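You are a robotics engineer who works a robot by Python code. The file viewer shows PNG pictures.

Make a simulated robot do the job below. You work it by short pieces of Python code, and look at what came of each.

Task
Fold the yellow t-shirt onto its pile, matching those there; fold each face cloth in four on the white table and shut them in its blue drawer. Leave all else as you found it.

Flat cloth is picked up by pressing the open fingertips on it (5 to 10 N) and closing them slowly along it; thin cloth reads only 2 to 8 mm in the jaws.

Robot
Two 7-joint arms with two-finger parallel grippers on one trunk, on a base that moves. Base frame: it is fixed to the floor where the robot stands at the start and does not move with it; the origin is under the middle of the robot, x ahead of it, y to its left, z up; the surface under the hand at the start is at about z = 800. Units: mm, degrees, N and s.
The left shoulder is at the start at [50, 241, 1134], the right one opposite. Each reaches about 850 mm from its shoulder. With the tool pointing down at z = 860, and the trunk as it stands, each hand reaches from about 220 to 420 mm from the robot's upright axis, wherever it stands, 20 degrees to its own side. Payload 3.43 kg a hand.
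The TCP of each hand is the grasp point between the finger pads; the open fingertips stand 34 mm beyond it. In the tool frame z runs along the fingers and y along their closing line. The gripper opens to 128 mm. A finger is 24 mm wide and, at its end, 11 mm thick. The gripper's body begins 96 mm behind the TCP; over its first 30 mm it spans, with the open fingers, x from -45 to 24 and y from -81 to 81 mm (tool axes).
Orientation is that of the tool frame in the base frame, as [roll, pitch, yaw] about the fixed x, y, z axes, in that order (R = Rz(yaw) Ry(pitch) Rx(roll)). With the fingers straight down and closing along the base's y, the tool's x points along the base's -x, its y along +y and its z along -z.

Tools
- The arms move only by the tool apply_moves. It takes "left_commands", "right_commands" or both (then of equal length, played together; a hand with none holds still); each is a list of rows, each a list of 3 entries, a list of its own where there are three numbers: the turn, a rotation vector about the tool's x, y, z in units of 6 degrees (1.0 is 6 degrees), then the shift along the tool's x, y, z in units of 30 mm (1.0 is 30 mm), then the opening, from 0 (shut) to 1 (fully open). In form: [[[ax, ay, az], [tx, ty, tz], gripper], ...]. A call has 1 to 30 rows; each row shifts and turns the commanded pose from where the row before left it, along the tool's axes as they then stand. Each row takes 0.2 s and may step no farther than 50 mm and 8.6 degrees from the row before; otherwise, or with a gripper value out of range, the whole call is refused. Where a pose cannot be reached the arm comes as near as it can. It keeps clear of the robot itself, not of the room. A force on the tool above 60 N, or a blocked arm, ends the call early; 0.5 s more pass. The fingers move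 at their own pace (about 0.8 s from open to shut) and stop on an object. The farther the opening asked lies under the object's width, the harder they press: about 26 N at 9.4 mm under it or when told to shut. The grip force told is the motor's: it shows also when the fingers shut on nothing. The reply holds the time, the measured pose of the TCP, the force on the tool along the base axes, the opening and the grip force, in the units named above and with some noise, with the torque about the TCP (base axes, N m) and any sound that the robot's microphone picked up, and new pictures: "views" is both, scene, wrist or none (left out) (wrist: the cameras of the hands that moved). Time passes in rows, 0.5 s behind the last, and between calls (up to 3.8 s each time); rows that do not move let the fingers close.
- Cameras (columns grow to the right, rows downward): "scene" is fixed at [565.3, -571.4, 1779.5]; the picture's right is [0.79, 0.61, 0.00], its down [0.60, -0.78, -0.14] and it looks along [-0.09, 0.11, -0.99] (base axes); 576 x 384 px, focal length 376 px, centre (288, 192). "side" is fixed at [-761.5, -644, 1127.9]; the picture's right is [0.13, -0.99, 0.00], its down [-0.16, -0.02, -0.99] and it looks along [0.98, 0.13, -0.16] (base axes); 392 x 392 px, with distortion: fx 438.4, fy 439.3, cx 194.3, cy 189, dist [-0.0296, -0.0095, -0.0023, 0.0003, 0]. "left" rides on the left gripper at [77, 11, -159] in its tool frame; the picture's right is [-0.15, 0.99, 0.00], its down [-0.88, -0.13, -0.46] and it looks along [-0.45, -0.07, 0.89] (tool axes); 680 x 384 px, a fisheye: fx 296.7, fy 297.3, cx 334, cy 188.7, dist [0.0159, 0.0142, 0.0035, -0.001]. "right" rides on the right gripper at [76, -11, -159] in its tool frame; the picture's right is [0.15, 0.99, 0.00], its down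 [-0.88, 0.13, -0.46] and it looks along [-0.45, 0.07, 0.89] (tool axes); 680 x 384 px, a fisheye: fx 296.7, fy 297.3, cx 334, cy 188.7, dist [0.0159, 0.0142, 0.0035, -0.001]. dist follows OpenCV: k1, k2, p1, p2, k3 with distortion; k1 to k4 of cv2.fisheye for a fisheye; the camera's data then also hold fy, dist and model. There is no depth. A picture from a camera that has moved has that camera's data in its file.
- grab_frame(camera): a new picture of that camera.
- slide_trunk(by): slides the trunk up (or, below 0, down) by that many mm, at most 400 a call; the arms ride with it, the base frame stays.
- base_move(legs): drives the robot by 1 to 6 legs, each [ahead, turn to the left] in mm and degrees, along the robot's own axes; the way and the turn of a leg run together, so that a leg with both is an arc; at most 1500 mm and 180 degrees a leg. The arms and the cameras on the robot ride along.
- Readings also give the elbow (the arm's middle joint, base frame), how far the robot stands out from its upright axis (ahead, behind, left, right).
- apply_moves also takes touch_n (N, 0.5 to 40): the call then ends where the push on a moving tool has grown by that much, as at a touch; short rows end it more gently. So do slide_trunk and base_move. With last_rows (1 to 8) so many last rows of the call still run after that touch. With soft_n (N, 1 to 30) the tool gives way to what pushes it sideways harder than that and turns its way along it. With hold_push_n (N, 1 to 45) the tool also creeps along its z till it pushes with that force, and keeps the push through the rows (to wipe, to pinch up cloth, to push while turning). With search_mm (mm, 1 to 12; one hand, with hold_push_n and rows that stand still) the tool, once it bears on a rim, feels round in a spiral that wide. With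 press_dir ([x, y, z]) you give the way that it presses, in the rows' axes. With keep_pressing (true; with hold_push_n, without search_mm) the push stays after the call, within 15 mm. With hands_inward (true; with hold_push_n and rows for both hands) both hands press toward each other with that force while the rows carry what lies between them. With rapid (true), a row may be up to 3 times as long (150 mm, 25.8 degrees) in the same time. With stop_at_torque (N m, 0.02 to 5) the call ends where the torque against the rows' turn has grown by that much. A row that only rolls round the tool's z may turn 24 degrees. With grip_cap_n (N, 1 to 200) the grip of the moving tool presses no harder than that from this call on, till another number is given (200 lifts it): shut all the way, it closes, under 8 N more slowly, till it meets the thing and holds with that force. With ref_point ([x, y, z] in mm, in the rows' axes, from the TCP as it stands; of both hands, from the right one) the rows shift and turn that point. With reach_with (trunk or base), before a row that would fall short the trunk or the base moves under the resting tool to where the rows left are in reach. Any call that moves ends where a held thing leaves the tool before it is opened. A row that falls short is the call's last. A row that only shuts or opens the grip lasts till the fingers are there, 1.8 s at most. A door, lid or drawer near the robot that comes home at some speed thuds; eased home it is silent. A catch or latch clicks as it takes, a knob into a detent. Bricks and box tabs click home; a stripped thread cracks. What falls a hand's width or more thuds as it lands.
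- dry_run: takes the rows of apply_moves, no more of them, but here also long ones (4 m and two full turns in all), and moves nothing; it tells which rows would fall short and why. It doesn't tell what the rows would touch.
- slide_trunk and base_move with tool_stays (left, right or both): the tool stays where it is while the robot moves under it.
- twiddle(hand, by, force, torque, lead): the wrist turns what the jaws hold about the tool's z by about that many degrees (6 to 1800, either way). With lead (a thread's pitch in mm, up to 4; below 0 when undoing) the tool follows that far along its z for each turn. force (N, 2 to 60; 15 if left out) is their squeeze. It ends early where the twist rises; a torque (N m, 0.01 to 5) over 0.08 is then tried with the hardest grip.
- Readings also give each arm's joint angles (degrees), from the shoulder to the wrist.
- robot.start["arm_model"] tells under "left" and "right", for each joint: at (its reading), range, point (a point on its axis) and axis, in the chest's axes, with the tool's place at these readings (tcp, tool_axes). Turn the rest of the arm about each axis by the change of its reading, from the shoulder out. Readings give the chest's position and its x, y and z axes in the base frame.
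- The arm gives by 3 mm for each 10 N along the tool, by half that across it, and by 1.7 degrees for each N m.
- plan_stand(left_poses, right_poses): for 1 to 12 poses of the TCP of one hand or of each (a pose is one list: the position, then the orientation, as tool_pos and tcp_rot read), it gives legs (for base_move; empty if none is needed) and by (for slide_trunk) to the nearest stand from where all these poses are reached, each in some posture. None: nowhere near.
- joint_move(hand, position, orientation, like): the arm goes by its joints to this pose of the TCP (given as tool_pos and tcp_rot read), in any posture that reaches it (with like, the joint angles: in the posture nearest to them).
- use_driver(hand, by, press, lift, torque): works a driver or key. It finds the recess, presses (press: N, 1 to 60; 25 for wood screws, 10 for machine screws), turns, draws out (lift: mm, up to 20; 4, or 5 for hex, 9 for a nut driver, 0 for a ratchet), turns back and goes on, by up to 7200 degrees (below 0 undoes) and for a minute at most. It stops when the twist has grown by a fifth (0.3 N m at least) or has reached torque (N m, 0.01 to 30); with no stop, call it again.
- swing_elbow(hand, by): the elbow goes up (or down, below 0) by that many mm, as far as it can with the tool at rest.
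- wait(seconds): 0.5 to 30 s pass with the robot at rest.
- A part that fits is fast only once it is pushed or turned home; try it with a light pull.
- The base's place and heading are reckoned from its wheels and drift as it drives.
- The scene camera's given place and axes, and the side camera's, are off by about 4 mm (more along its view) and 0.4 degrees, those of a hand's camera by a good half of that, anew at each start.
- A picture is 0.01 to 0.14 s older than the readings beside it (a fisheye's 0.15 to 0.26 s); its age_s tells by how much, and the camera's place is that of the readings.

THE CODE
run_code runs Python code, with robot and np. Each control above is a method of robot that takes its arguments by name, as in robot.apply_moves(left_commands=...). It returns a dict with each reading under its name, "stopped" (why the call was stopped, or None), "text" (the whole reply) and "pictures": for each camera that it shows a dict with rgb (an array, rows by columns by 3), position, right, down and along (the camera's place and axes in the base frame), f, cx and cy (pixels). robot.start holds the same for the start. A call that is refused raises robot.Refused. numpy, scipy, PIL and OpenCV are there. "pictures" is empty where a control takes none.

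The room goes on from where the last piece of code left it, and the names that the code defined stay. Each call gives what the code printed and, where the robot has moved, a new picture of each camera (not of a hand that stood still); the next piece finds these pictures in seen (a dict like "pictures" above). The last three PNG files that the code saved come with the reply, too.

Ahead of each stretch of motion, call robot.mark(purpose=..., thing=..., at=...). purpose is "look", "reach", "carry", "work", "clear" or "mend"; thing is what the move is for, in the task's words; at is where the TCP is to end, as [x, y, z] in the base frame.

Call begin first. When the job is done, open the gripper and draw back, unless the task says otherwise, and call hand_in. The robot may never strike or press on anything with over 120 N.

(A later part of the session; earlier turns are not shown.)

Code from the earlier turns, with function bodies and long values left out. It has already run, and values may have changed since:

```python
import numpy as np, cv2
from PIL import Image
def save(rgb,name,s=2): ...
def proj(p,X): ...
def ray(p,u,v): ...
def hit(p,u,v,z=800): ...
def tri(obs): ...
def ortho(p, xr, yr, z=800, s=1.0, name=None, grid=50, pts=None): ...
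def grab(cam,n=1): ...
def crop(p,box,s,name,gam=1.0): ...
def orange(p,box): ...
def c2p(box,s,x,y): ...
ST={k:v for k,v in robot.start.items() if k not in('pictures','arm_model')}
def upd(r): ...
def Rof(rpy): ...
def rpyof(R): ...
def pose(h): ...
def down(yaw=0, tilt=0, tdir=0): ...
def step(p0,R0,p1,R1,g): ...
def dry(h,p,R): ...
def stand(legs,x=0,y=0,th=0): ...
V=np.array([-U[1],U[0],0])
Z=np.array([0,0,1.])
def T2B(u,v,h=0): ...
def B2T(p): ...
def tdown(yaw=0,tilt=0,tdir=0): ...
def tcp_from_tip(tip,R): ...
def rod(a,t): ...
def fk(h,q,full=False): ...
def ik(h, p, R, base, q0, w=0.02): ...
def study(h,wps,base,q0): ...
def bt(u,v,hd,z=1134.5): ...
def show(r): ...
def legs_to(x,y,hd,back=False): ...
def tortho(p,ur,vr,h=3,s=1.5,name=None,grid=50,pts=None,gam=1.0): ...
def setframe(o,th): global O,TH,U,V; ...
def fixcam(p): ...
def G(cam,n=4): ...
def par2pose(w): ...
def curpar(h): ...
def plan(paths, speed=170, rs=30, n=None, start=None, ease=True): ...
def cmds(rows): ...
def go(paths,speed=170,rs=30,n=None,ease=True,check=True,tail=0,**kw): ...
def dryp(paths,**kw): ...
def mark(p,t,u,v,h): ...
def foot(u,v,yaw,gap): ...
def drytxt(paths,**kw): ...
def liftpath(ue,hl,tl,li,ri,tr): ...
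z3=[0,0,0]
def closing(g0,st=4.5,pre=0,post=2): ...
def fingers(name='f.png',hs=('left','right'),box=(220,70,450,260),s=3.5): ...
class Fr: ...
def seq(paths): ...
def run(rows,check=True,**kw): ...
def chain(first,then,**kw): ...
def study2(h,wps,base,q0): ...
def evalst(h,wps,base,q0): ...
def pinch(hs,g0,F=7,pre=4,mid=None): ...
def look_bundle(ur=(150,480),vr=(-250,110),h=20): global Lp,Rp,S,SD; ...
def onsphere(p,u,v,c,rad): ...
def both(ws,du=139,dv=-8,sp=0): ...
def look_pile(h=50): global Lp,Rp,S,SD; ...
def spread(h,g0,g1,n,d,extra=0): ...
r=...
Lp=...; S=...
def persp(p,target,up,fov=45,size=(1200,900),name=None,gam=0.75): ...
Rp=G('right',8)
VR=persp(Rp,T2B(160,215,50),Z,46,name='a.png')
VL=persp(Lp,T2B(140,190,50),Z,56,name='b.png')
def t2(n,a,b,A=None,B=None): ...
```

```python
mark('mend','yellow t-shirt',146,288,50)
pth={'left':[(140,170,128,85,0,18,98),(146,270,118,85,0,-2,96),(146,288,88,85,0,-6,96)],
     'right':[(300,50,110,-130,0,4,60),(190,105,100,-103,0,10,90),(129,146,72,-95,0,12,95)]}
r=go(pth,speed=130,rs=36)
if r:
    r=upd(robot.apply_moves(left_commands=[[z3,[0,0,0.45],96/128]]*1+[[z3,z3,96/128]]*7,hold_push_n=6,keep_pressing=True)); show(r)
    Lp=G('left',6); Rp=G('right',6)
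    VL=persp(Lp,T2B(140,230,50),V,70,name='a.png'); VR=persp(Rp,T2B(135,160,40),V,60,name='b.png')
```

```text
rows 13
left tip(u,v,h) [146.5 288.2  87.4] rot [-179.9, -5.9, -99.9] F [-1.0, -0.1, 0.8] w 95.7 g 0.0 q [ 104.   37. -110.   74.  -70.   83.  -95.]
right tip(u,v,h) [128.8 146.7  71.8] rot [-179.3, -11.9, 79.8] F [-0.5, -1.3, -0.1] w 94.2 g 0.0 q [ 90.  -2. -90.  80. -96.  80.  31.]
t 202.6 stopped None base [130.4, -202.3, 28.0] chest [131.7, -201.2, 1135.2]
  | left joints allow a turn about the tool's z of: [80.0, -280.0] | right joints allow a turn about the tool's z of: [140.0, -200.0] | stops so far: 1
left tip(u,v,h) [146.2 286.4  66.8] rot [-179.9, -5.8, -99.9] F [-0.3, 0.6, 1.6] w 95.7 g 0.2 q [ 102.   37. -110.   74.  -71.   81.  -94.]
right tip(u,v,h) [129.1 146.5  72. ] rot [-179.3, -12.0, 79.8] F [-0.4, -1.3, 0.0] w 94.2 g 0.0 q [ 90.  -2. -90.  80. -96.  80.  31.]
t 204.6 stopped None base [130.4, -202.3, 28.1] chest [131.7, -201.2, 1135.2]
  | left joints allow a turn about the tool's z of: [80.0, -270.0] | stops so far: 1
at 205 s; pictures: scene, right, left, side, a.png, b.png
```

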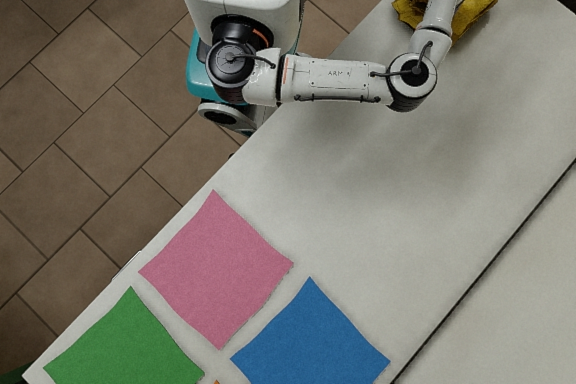

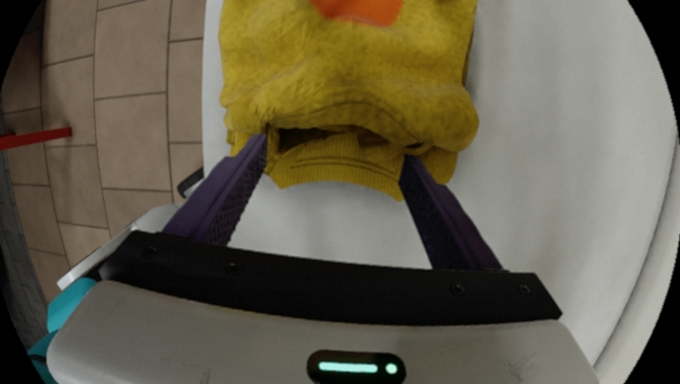

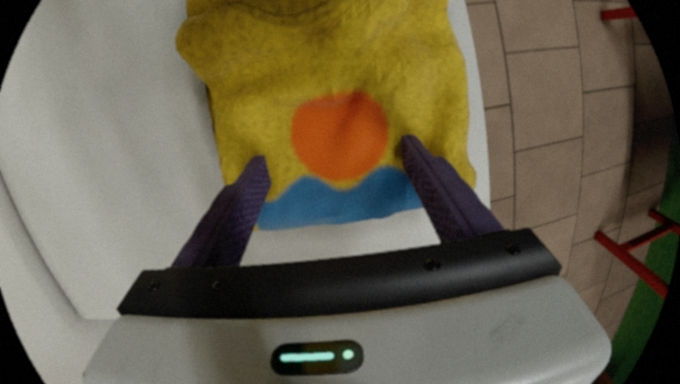

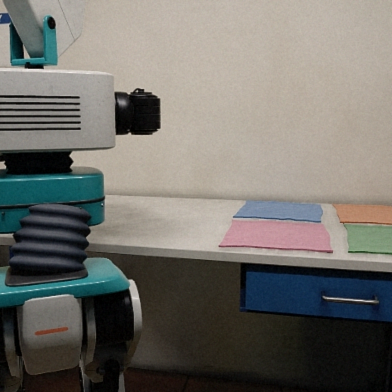

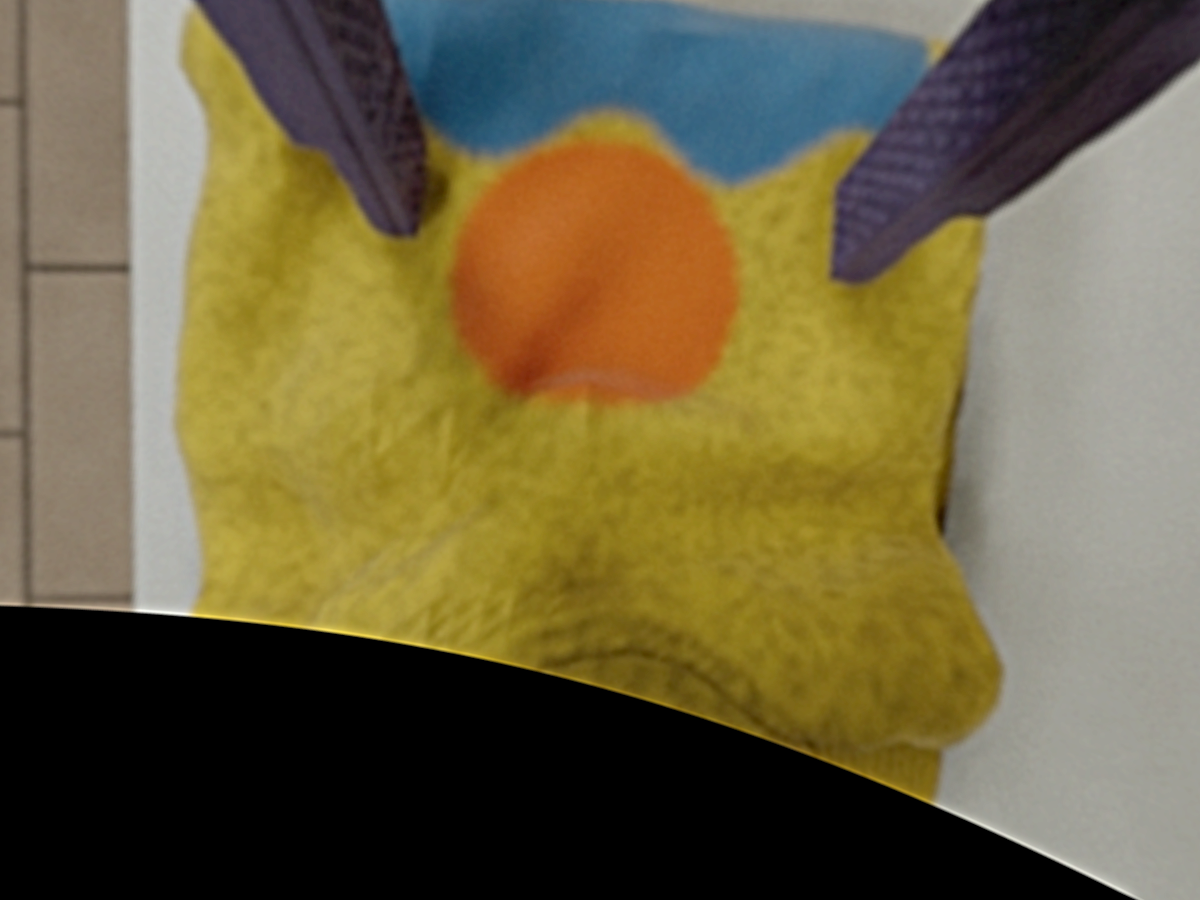

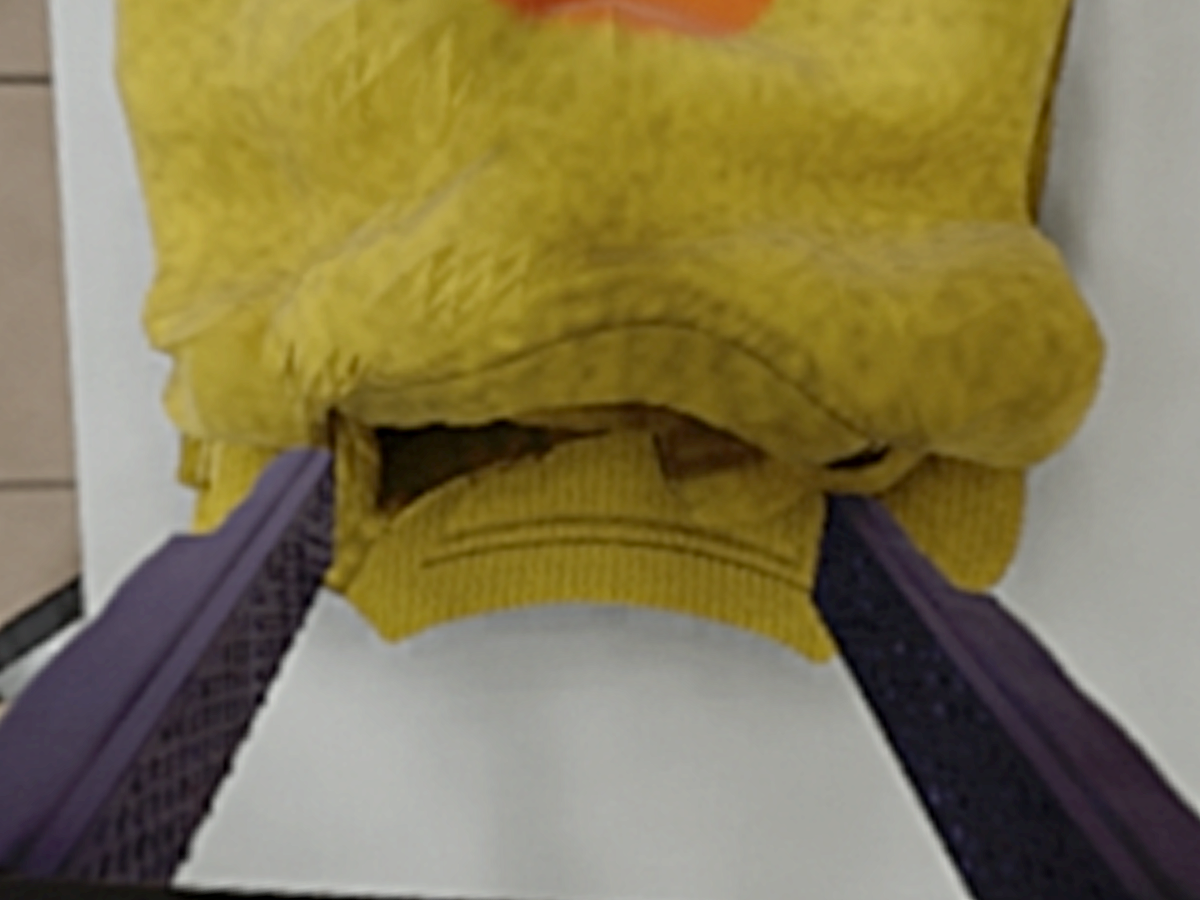

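```python
o=T2B(116.9,-62.2,218.6); zt=T2B(140,190,50)-o; zt/=np.linalg.norm(zt); xt=np.cross(zt,Z); xt/=np.linalg.norm(xt); yt=np.cross(zt,xt)
VL0=dict(position=o,right=xt,down=yt,along=zt,f=600/np.tan(np.radians(28)),cx=600,cy=450)
for n,q in (('neckline',(620,388)),('hump low',(620,440)),('band top',(620,478)),('band low',(620,533)),('gap low',(610,566))):
    d=ray(VL0,*q); print(n,[np.round(B2T(o+d*(v-(-62.2))/(d@V))) for v in (150,160,170,180,190)])
r=upd(robot.apply_moves(left_commands=[[z3,[0,0,0.15],96/128]]*2+[[z3,z3,96/128]]*4,hold_push_n=7,keep_pressing=True)); show(r)
mark('mend','yellow t-shirt',137,140,72)
r=go({'right':[(133,125,85,-135,0,30,60),(137,132,80,-184,0,52,34)]},speed=100,rs=38)
if r:
    Rp=G('right',8); VR=persp(Rp,T2B(137,165,55),Z,44,name='b.png')
```

```text
neckline [array([141., 150.,  93.]), array([142., 160.,  87.]), array([143., 170.,  81.]), array([144., 180.,  75.]), array([145., 190.,  69.])]
hump low [array([141., 150.,  79.]), array([142., 160.,  73.]), array([143., 170.,  66.]), array([144., 180.,  59.]), array([145., 190.,  53.])]
band top [array([141., 150.,  69.]), array([142., 160.,  62.]), array([143., 170.,  55.]), array([144., 180.,  47.]), array([146., 190.,  40.])]
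band low [array([141., 150.,  53.]), array([142., 160.,  45.]), array([143., 170.,  37.]), array([145., 180.,  29.]), array([146., 190.,  21.])]
gap low [array([139., 150.,  43.]), array([140., 160.,  34.]), array([141., 170.,  26.]), array([142., 180.,  18.]), array([143., 190.,   9.])]
left tip(u,v,h) [145.6 284.2  51.4] rot [-179.9, -5.8, -100.0] F [-2.1, 0.4, 1.5] w 95.7 g 0.0 q [ 100.   37. -110.   75.  -72.   79.  -94.]
right tip(u,v,h) [129.1 146.5  72. ] rot [-179.3, -12.0, 79.8] F [-0.4, -1.3, -0.1] w 94.2 g 0.0 q [ 90.  -2. -90.  80. -96.  80.  31.]
t 206.7 stopped None base [130.4, -202.3, 28.1] chest [131.7, -201.2, 1135.2]
  | left joints allow a turn about the tool's z of: [80.0, -270.0] | stops so far: 1
rows 15
left tip(u,v,h) [145.7 283.3  37.2] rot [-179.9, -5.8, -99.9] F [-1.7, 0.7, 4.1] w 95.4 g 0.0 q [  99.   37. -111.   75.  -73.   77.  -94.]
right tip(u,v,h) [136.7 132.   80.7] rot [-127.9, 3.4, -6.8] F [-1.8, 0.0, 1.0] w 33.3 g 0.0 q [  60.   26.  -77.  118. -142.   56.  130.]
t 210.7 stopped None base [130.4, -202.3, 28.1] chest [131.6, -201.3, 1135.8]
  | right joints allow a turn about the tool's z of: [90.0, -360.0] | stops so far: 1
at 215 s; pictures: scene, right, left, side, b.png
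```

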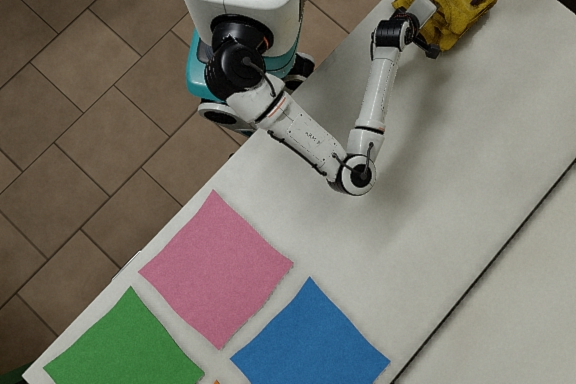

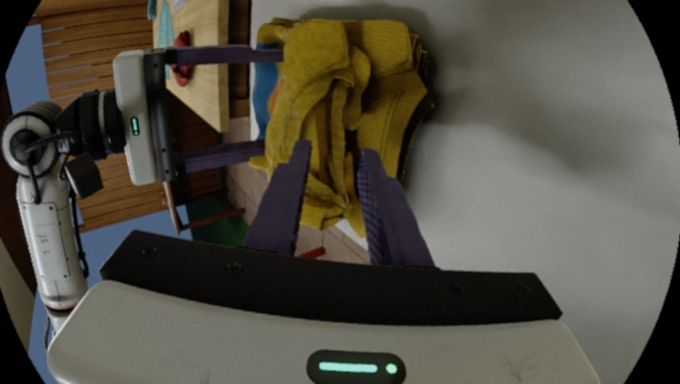

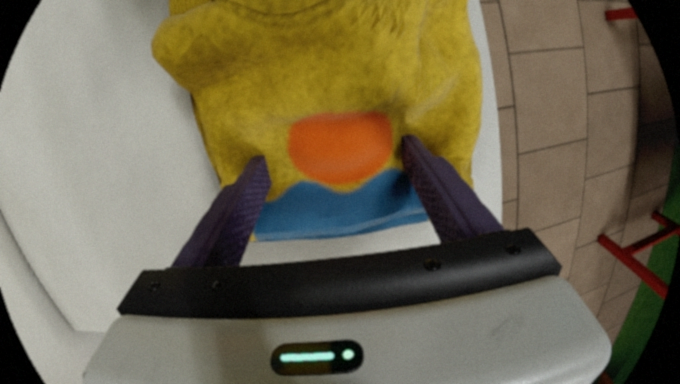

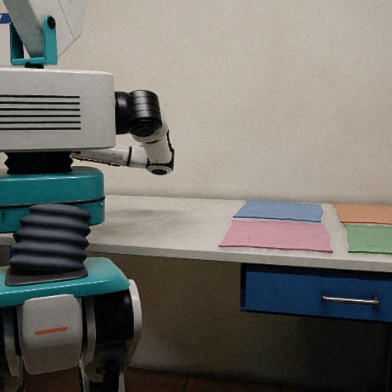

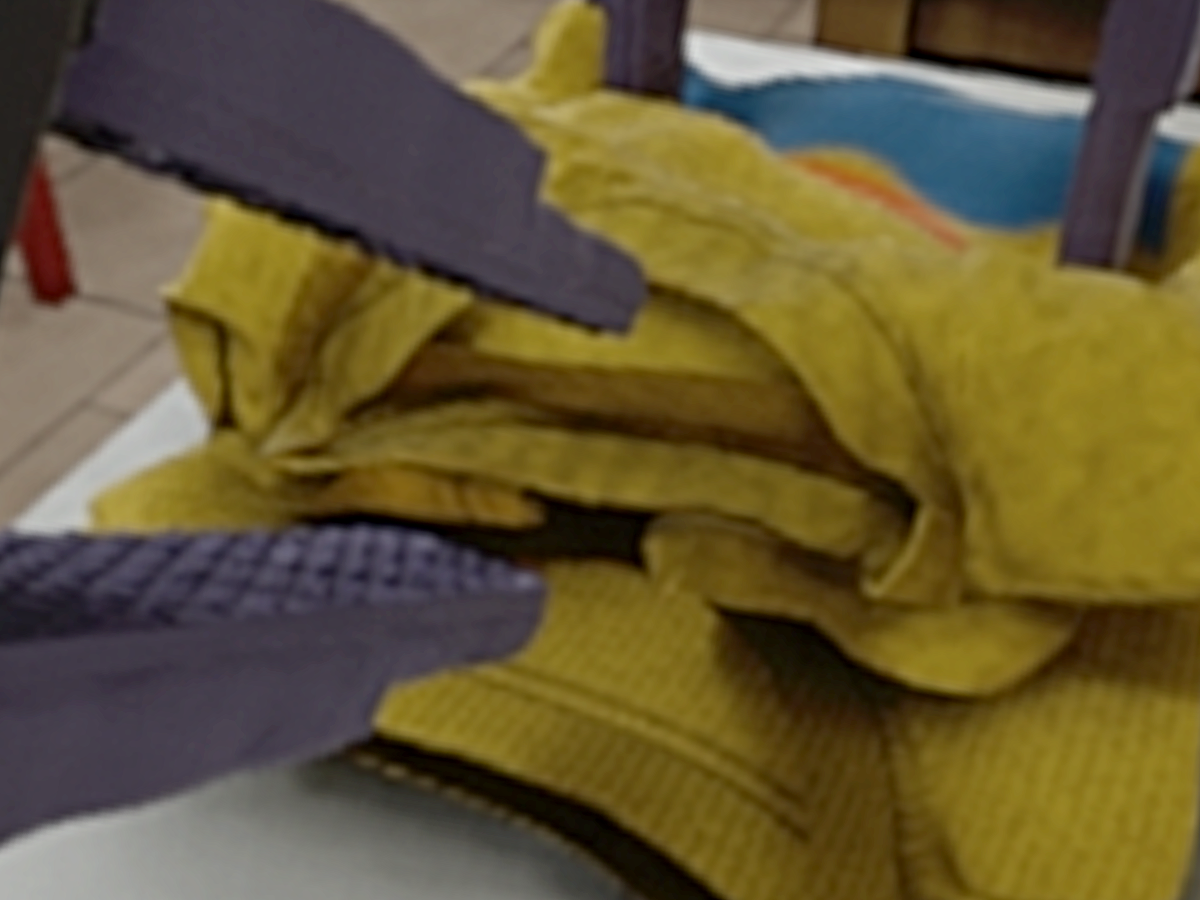

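```python
for n,a,b in (('band edge',(650,510),(620,535)),('band root',(650,448),(620,478)),('near flap tab',(543,515),(556,555)),('far flap tab',(645,540),(640,532)),('near collar tip',(268,458),(365,578)),('far collar tip',(868,595),(785,525)),('far hem',(980,693),(830,568)),('neckline',(690,293),(620,388)),('near hem',(95,505),(290,597))):
    t2(n,a,b,VR,VL0)
print(B2T(VR['position']))
```

```text
band edge [143. 172.  37.] 9.0
band root [143. 171.  53.] 2.0
near flap tab [126. 165.  37.] 6.0
far flap tab [148. 160.  44.] 5.0
near collar tip [ 80. 150.  45.] 7.0
far collar tip [185. 162.  42.] 1.0
far hem [204. 178.  14.] 3.0
neckline [144. 185.  74.] 11.0
near hem [ 69. 121.  59.] 23.0
[215.63512815 -16.85818074 204.2       ]
at 215 s; pictures: none, as the robot has not moved
```

```python
mark('mend','yellow t-shirt',137,174,46)
r=go({'right':[(137,132,56,-184,0,58,24),(137,148,47,-184,0,60,23),(137,174,46,-184,0,60,23)]},speed=50)
if r:
    print(B2T(ST['right_elbow']))
    Rp=G('right',8); VR=persp(Rp,T2B(137,165,55),Z,44,name='b.png')
```

```text
rows 9
left tip(u,v,h) [145.8 283.2  37.4] rot [-179.9, -5.8, -99.9] F [-1.9, 1.0, 3.7] w 95.4 g 0.0 q [  99.   37. -111.   75.  -73.   78.  -94.]
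right tip(u,v,h) [137.3 173.4  46. ] rot [-120.3, 3.5, -7.1] F [-2.9, -2.5, 2.5] w 23.4 g 0.1 q [  53.   22.  -79.  109. -156.   44.  131.]
t 218.1 stopped None base [130.4, -202.3, 28.1] chest [131.6, -201.4, 1135.0]
  | right joints allow a turn about the tool's z of: [90.0, -330.0] | stops so far: 1
[ 245.80240612 -339.06386868  159.        ]
at 222 s; pictures: scene, right, side, b.png
```

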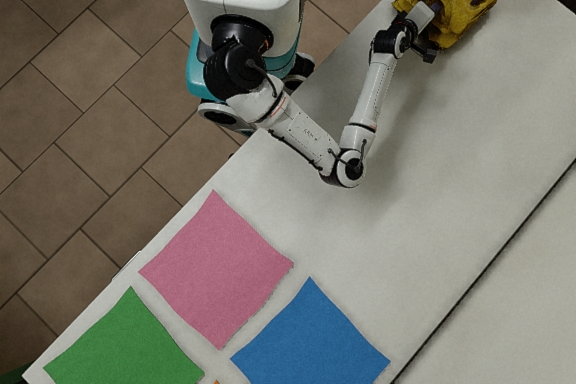

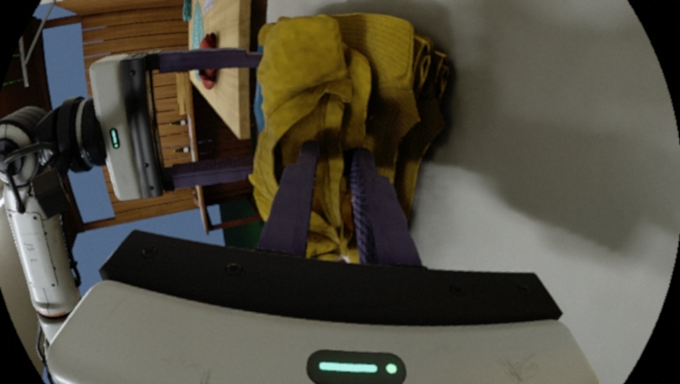

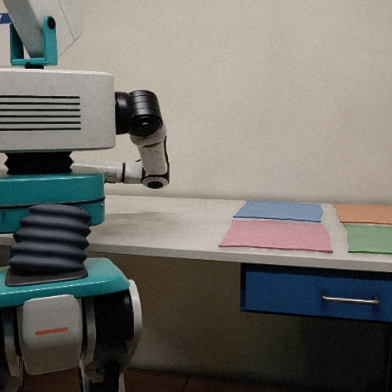

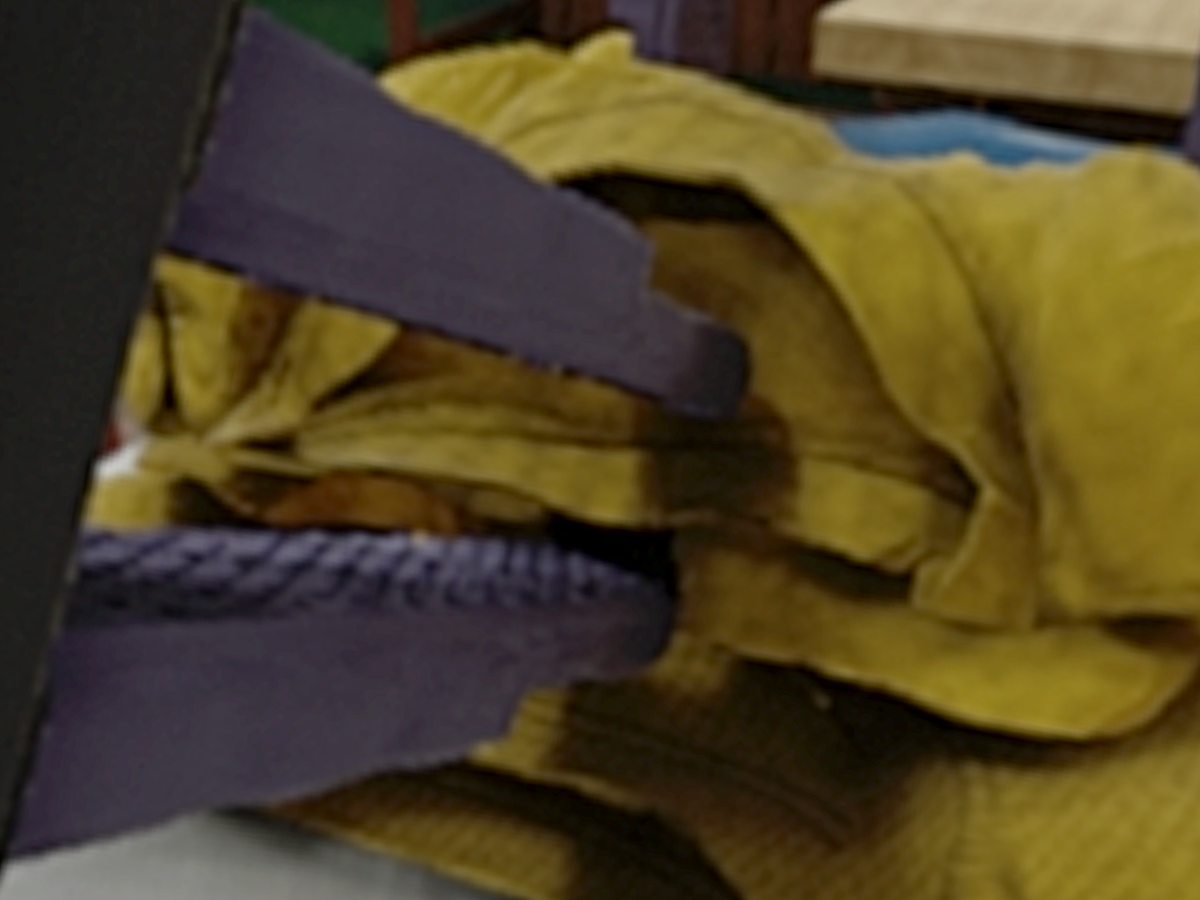

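```python
r=run(seq({'right':[(137,177,45,-184,0,60,23),(137,181,45,-184,0,60,23),(137,181,45.2,-184,0,60,12),(137,181,45.4,-184,0,60,0),(137,181,45.6,-184,0,60,0),(137,181,45.8,-184,0,60,0)]}))
if r:
    Rp=G('right',8); VR=persp(Rp,T2B(137,165,55),Z,44,name='b.png')
```

```text
rows 6
left tip(u,v,h) [145.9 283.2  37.4] rot [-179.9, -5.8, -99.9] F [-1.8, 0.9, 3.6] w 95.4 g 0.1 q [  99.   37. -111.   75.  -73.   78.  -94.]
right tip(u,v,h) [137.4 181.5  45.5] rot [-119.9, 3.1, -6.6] F [-2.0, -1.0, 0.5] w 3.6 g 7.4 q [  53.   21.  -79.  107. -156.   43.  130.]
t 230.2 stopped None base [130.4, -202.3, 28.1] chest [131.6, -201.3, 1135.0]
  | right joints allow a turn about the tool's z of: [90.0, -330.0] | stops so far: 1
at 230 s; pictures: scene, right, side, b.png
```

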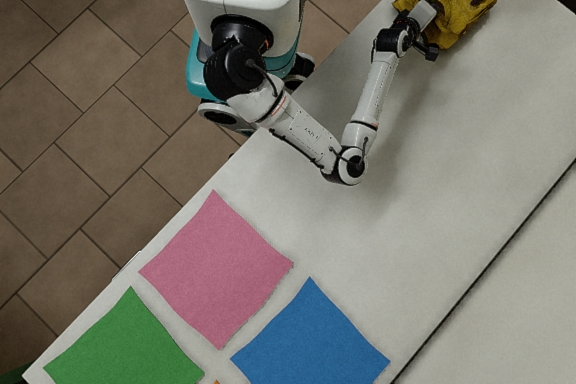

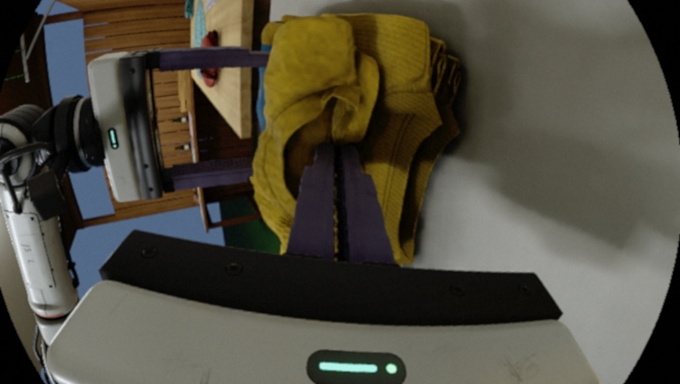

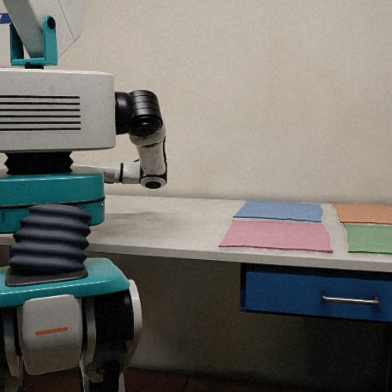

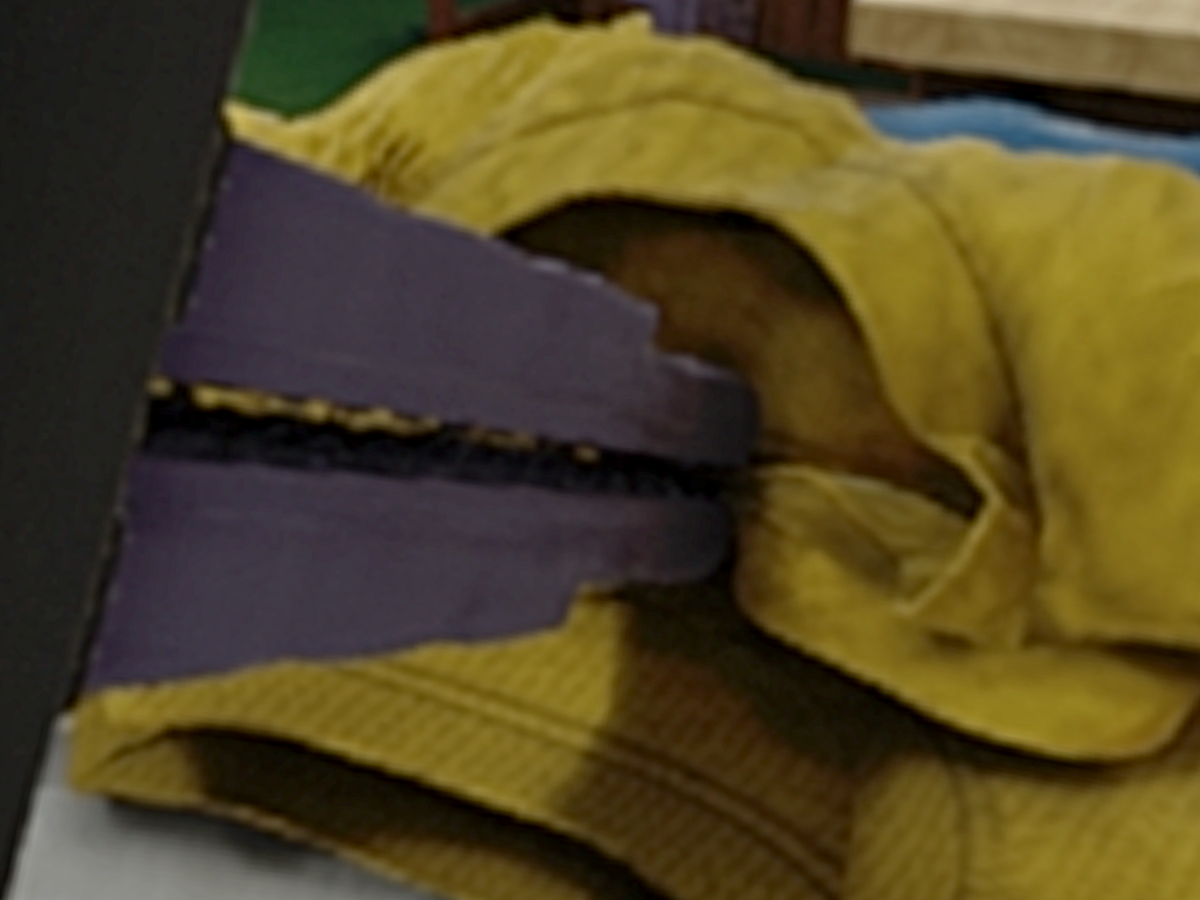

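```python
mark('mend','yellow t-shirt',136,132,50)
r=go({'right':[(137,160,54,-184,0,60,0),(136,132,52,-184,0,60,0)]},speed=40)
if r:
    Rp=G('right',8); VR=persp(Rp,T2B(137,165,50),Z,64,name='b.png'); Lp=G('left',6); VL=persp(Lp,T2B(140,250,50),V,70,name='a.png')
```

```text
rows 9
left tip(u,v,h) [145.9 283.1  37.4] rot [-179.9, -5.8, -99.9] F [-1.8, 0.6, 3.8] w 95.4 g 0.0 q [  99.   37. -111.   75.  -73.   77.  -94.]
right tip(u,v,h) [136.  132.2  51.8] rot [-119.9, 3.8, -7.1] F [-1.1, 1.1, 1.9] w 3.6 g 6.2 q [  50.   29.  -78.  118. -157.   44.  132.]
t 232.4 stopped None base [130.4, -202.3, 28.1] chest [131.6, -201.3, 1135.6]
  | right joints allow a turn about the tool's z of: [90.0, -320.0] | stops so far: 1
at 233 s; pictures: scene, right, side, b.png, a.png
```

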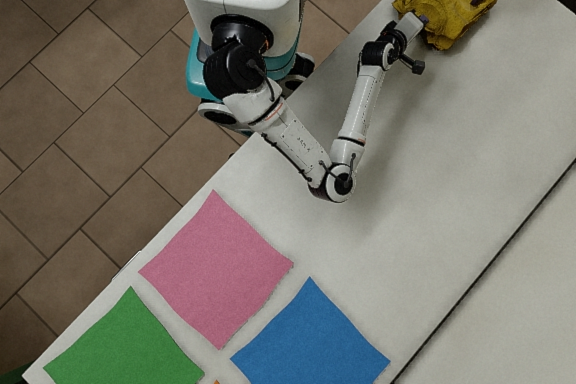

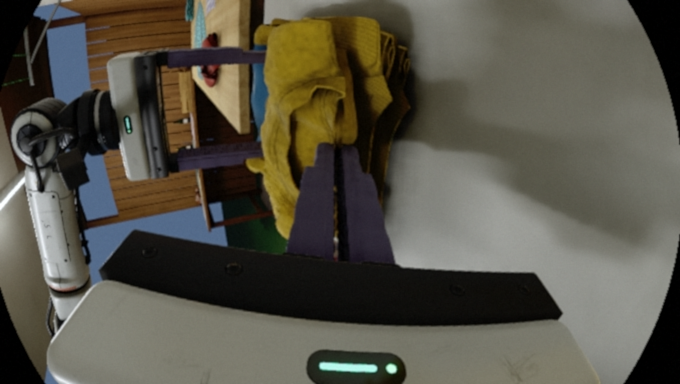

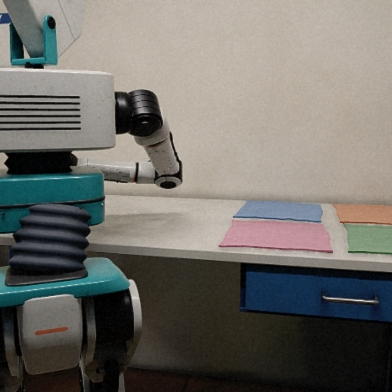

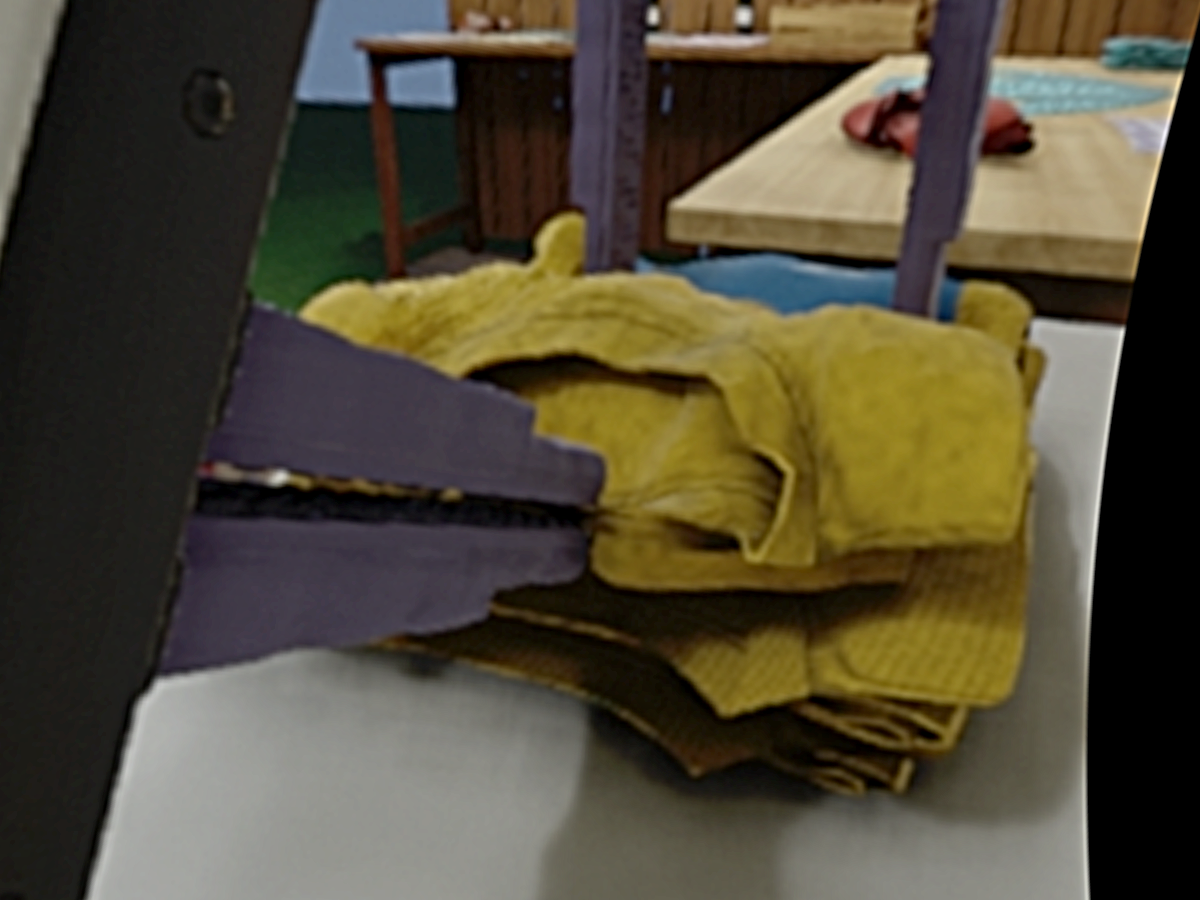

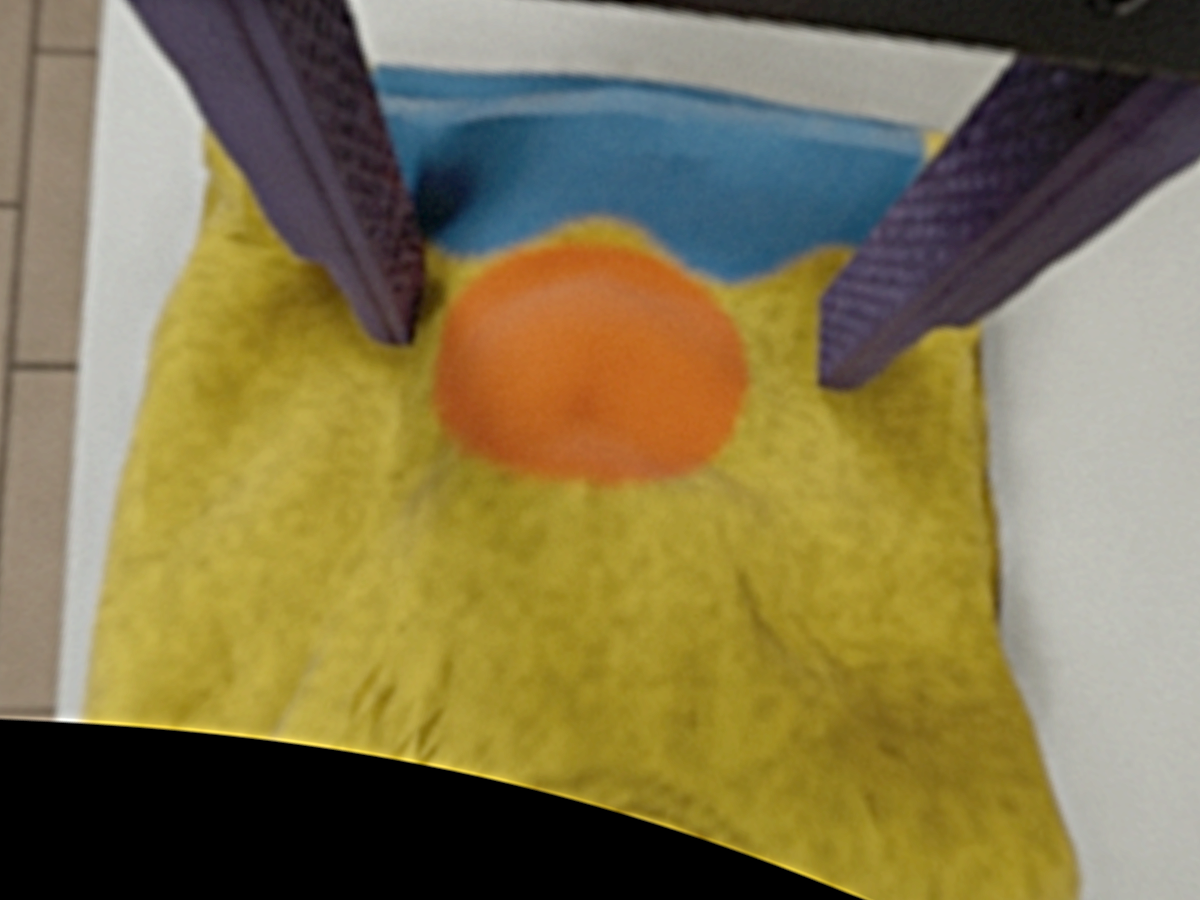

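```python
mark('clear','yellow t-shirt',136,90,60)
first={'right':[(136,128,46,-184,0,60,0),(136,127,44,-184,0,60,0),(136,126.5,45,-184,0,60,14),(136,125,46,-184,0,60,14),(136,115,47,-184,0,60,14),(136,100,52,-184,0,60,14)]}
then={'right':[(136,90,85,-170,0,48,40),(137,130,112,-125,0,26,100),(138,170,105,-95,0,14,124)]}
r=run(chain(first,then,speed=110,rs=38))
if r:
    Rp=G('right',8); VR=persp(Rp,T2B(137,175,50),V,64,name='b.png'); S=G('scene',6); tortho(Rp,(0,300),(80,300),55,4,'a.png',25)
```

```text
rows 22
left tip(u,v,h) [145.9 283.2  37.4] rot [-179.9, -5.8, -99.9] F [-1.9, 0.5, 3.4] w 95.4 g 0.1 q [  99.   37. -111.   75.  -73.   78.  -94.]
right tip(u,v,h) [137.2 170.2 104.5] rot [-178.9, -13.8, 80.4] F [0.7, -1.0, 0.5] w 122.1 g 0.1 q [ 93.  -5. -88.  74. -93.  80.  26.]
t 237.3 stopped None base [130.4, -202.3, 28.1] chest [131.6, -201.3, 1135.4]
  | right joints allow a turn about the tool's z of: [150.0, -190.0] | stops so far: 1
at 237 s; pictures: scene, right, side, b.png, a.png
```

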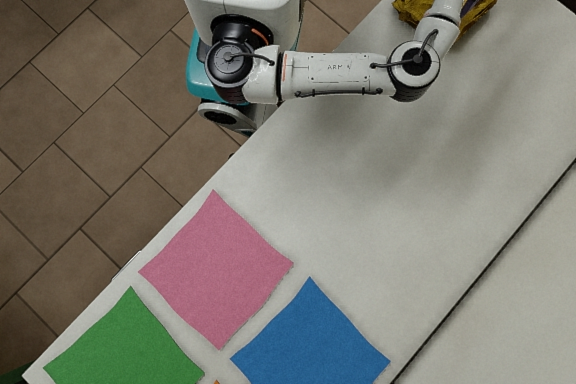

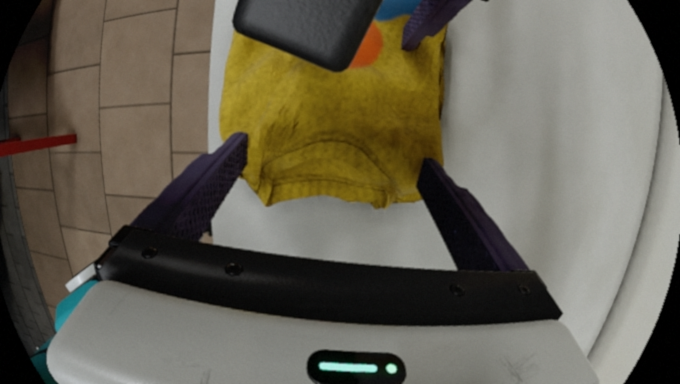

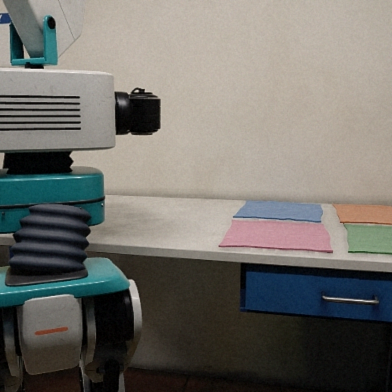

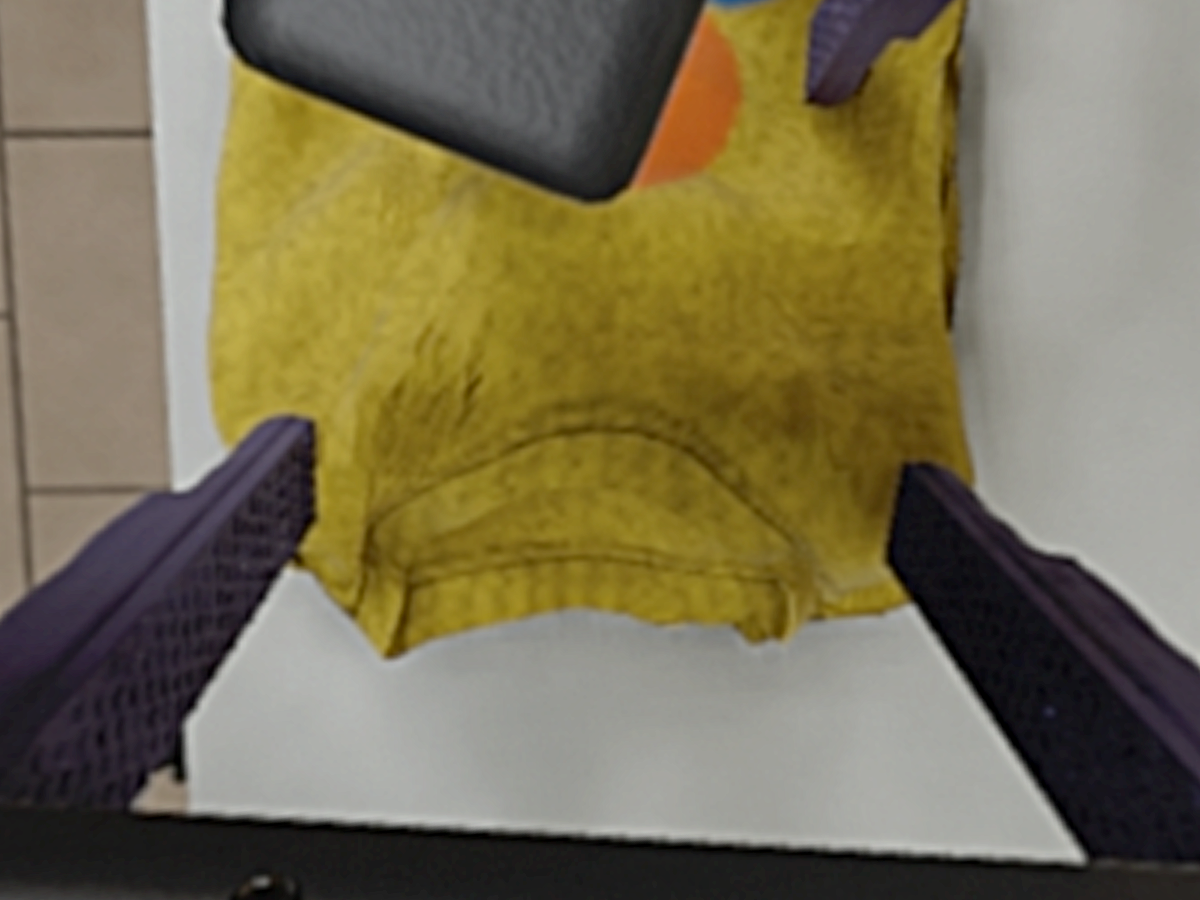

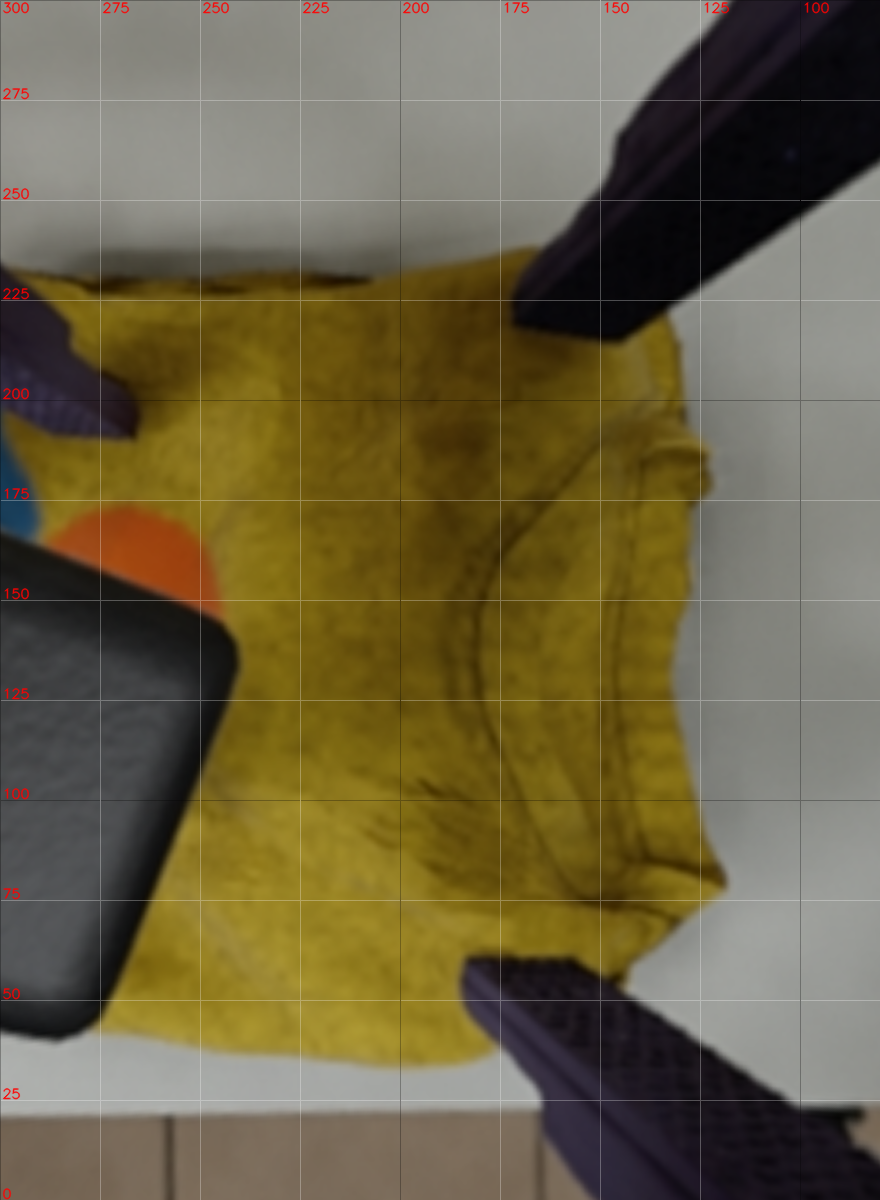

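```python
mark('work','yellow t-shirt',138,160,36)
pth={'left':[(146,288,82,85,0,-10,100),(147,316,80,85,0,-14,122),(147,319,52,85,0,-12,122),(147,319,38,85,0,-12,122)],
     'right':[(138,174,100,-95,0,14,124),(138,178,80,-95,0,12,124),(138,174,50,-95,0,10,124),(137,163,36,-95,0,10,124)]}
r=go(pth,speed=55,tail=2)
if r:
    Rp=G('right',6); VR=persp(Rp,T2B(137,165,40),V,74,name='b.png'); Lp=G('left',6); VL=persp(Lp,T2B(140,290,50),V,74,name='a.png')
```

```text
rows 16
left tip(u,v,h) [147.4 318.5  38.1] rot [-178.8, -12.4, -100.1] F [-0.7, -1.2, 2.7] w 121.5 g 0.1 q [  94.   36. -106.   60.  -67.   82. -108.]
right tip(u,v,h) [136.8 163.6  38. ] rot [-178.9, -10.2, 79.8] F [-2.1, 0.6, 5.4] w 124.2 g 0.0 q [ 87.  -7. -93.  70. -95.  77.  26.]
t 241.5 stopped None base [130.4, -202.3, 28.1] chest [131.5, -201.5, 1135.4]
  | left joints allow a turn about the tool's z of: [60.0, -290.0] | right joints allow a turn about the tool's z of: [150.0, -190.0] | stops so far: 1
at 242 s; pictures: scene, right, left, side, b.png, a.png
```

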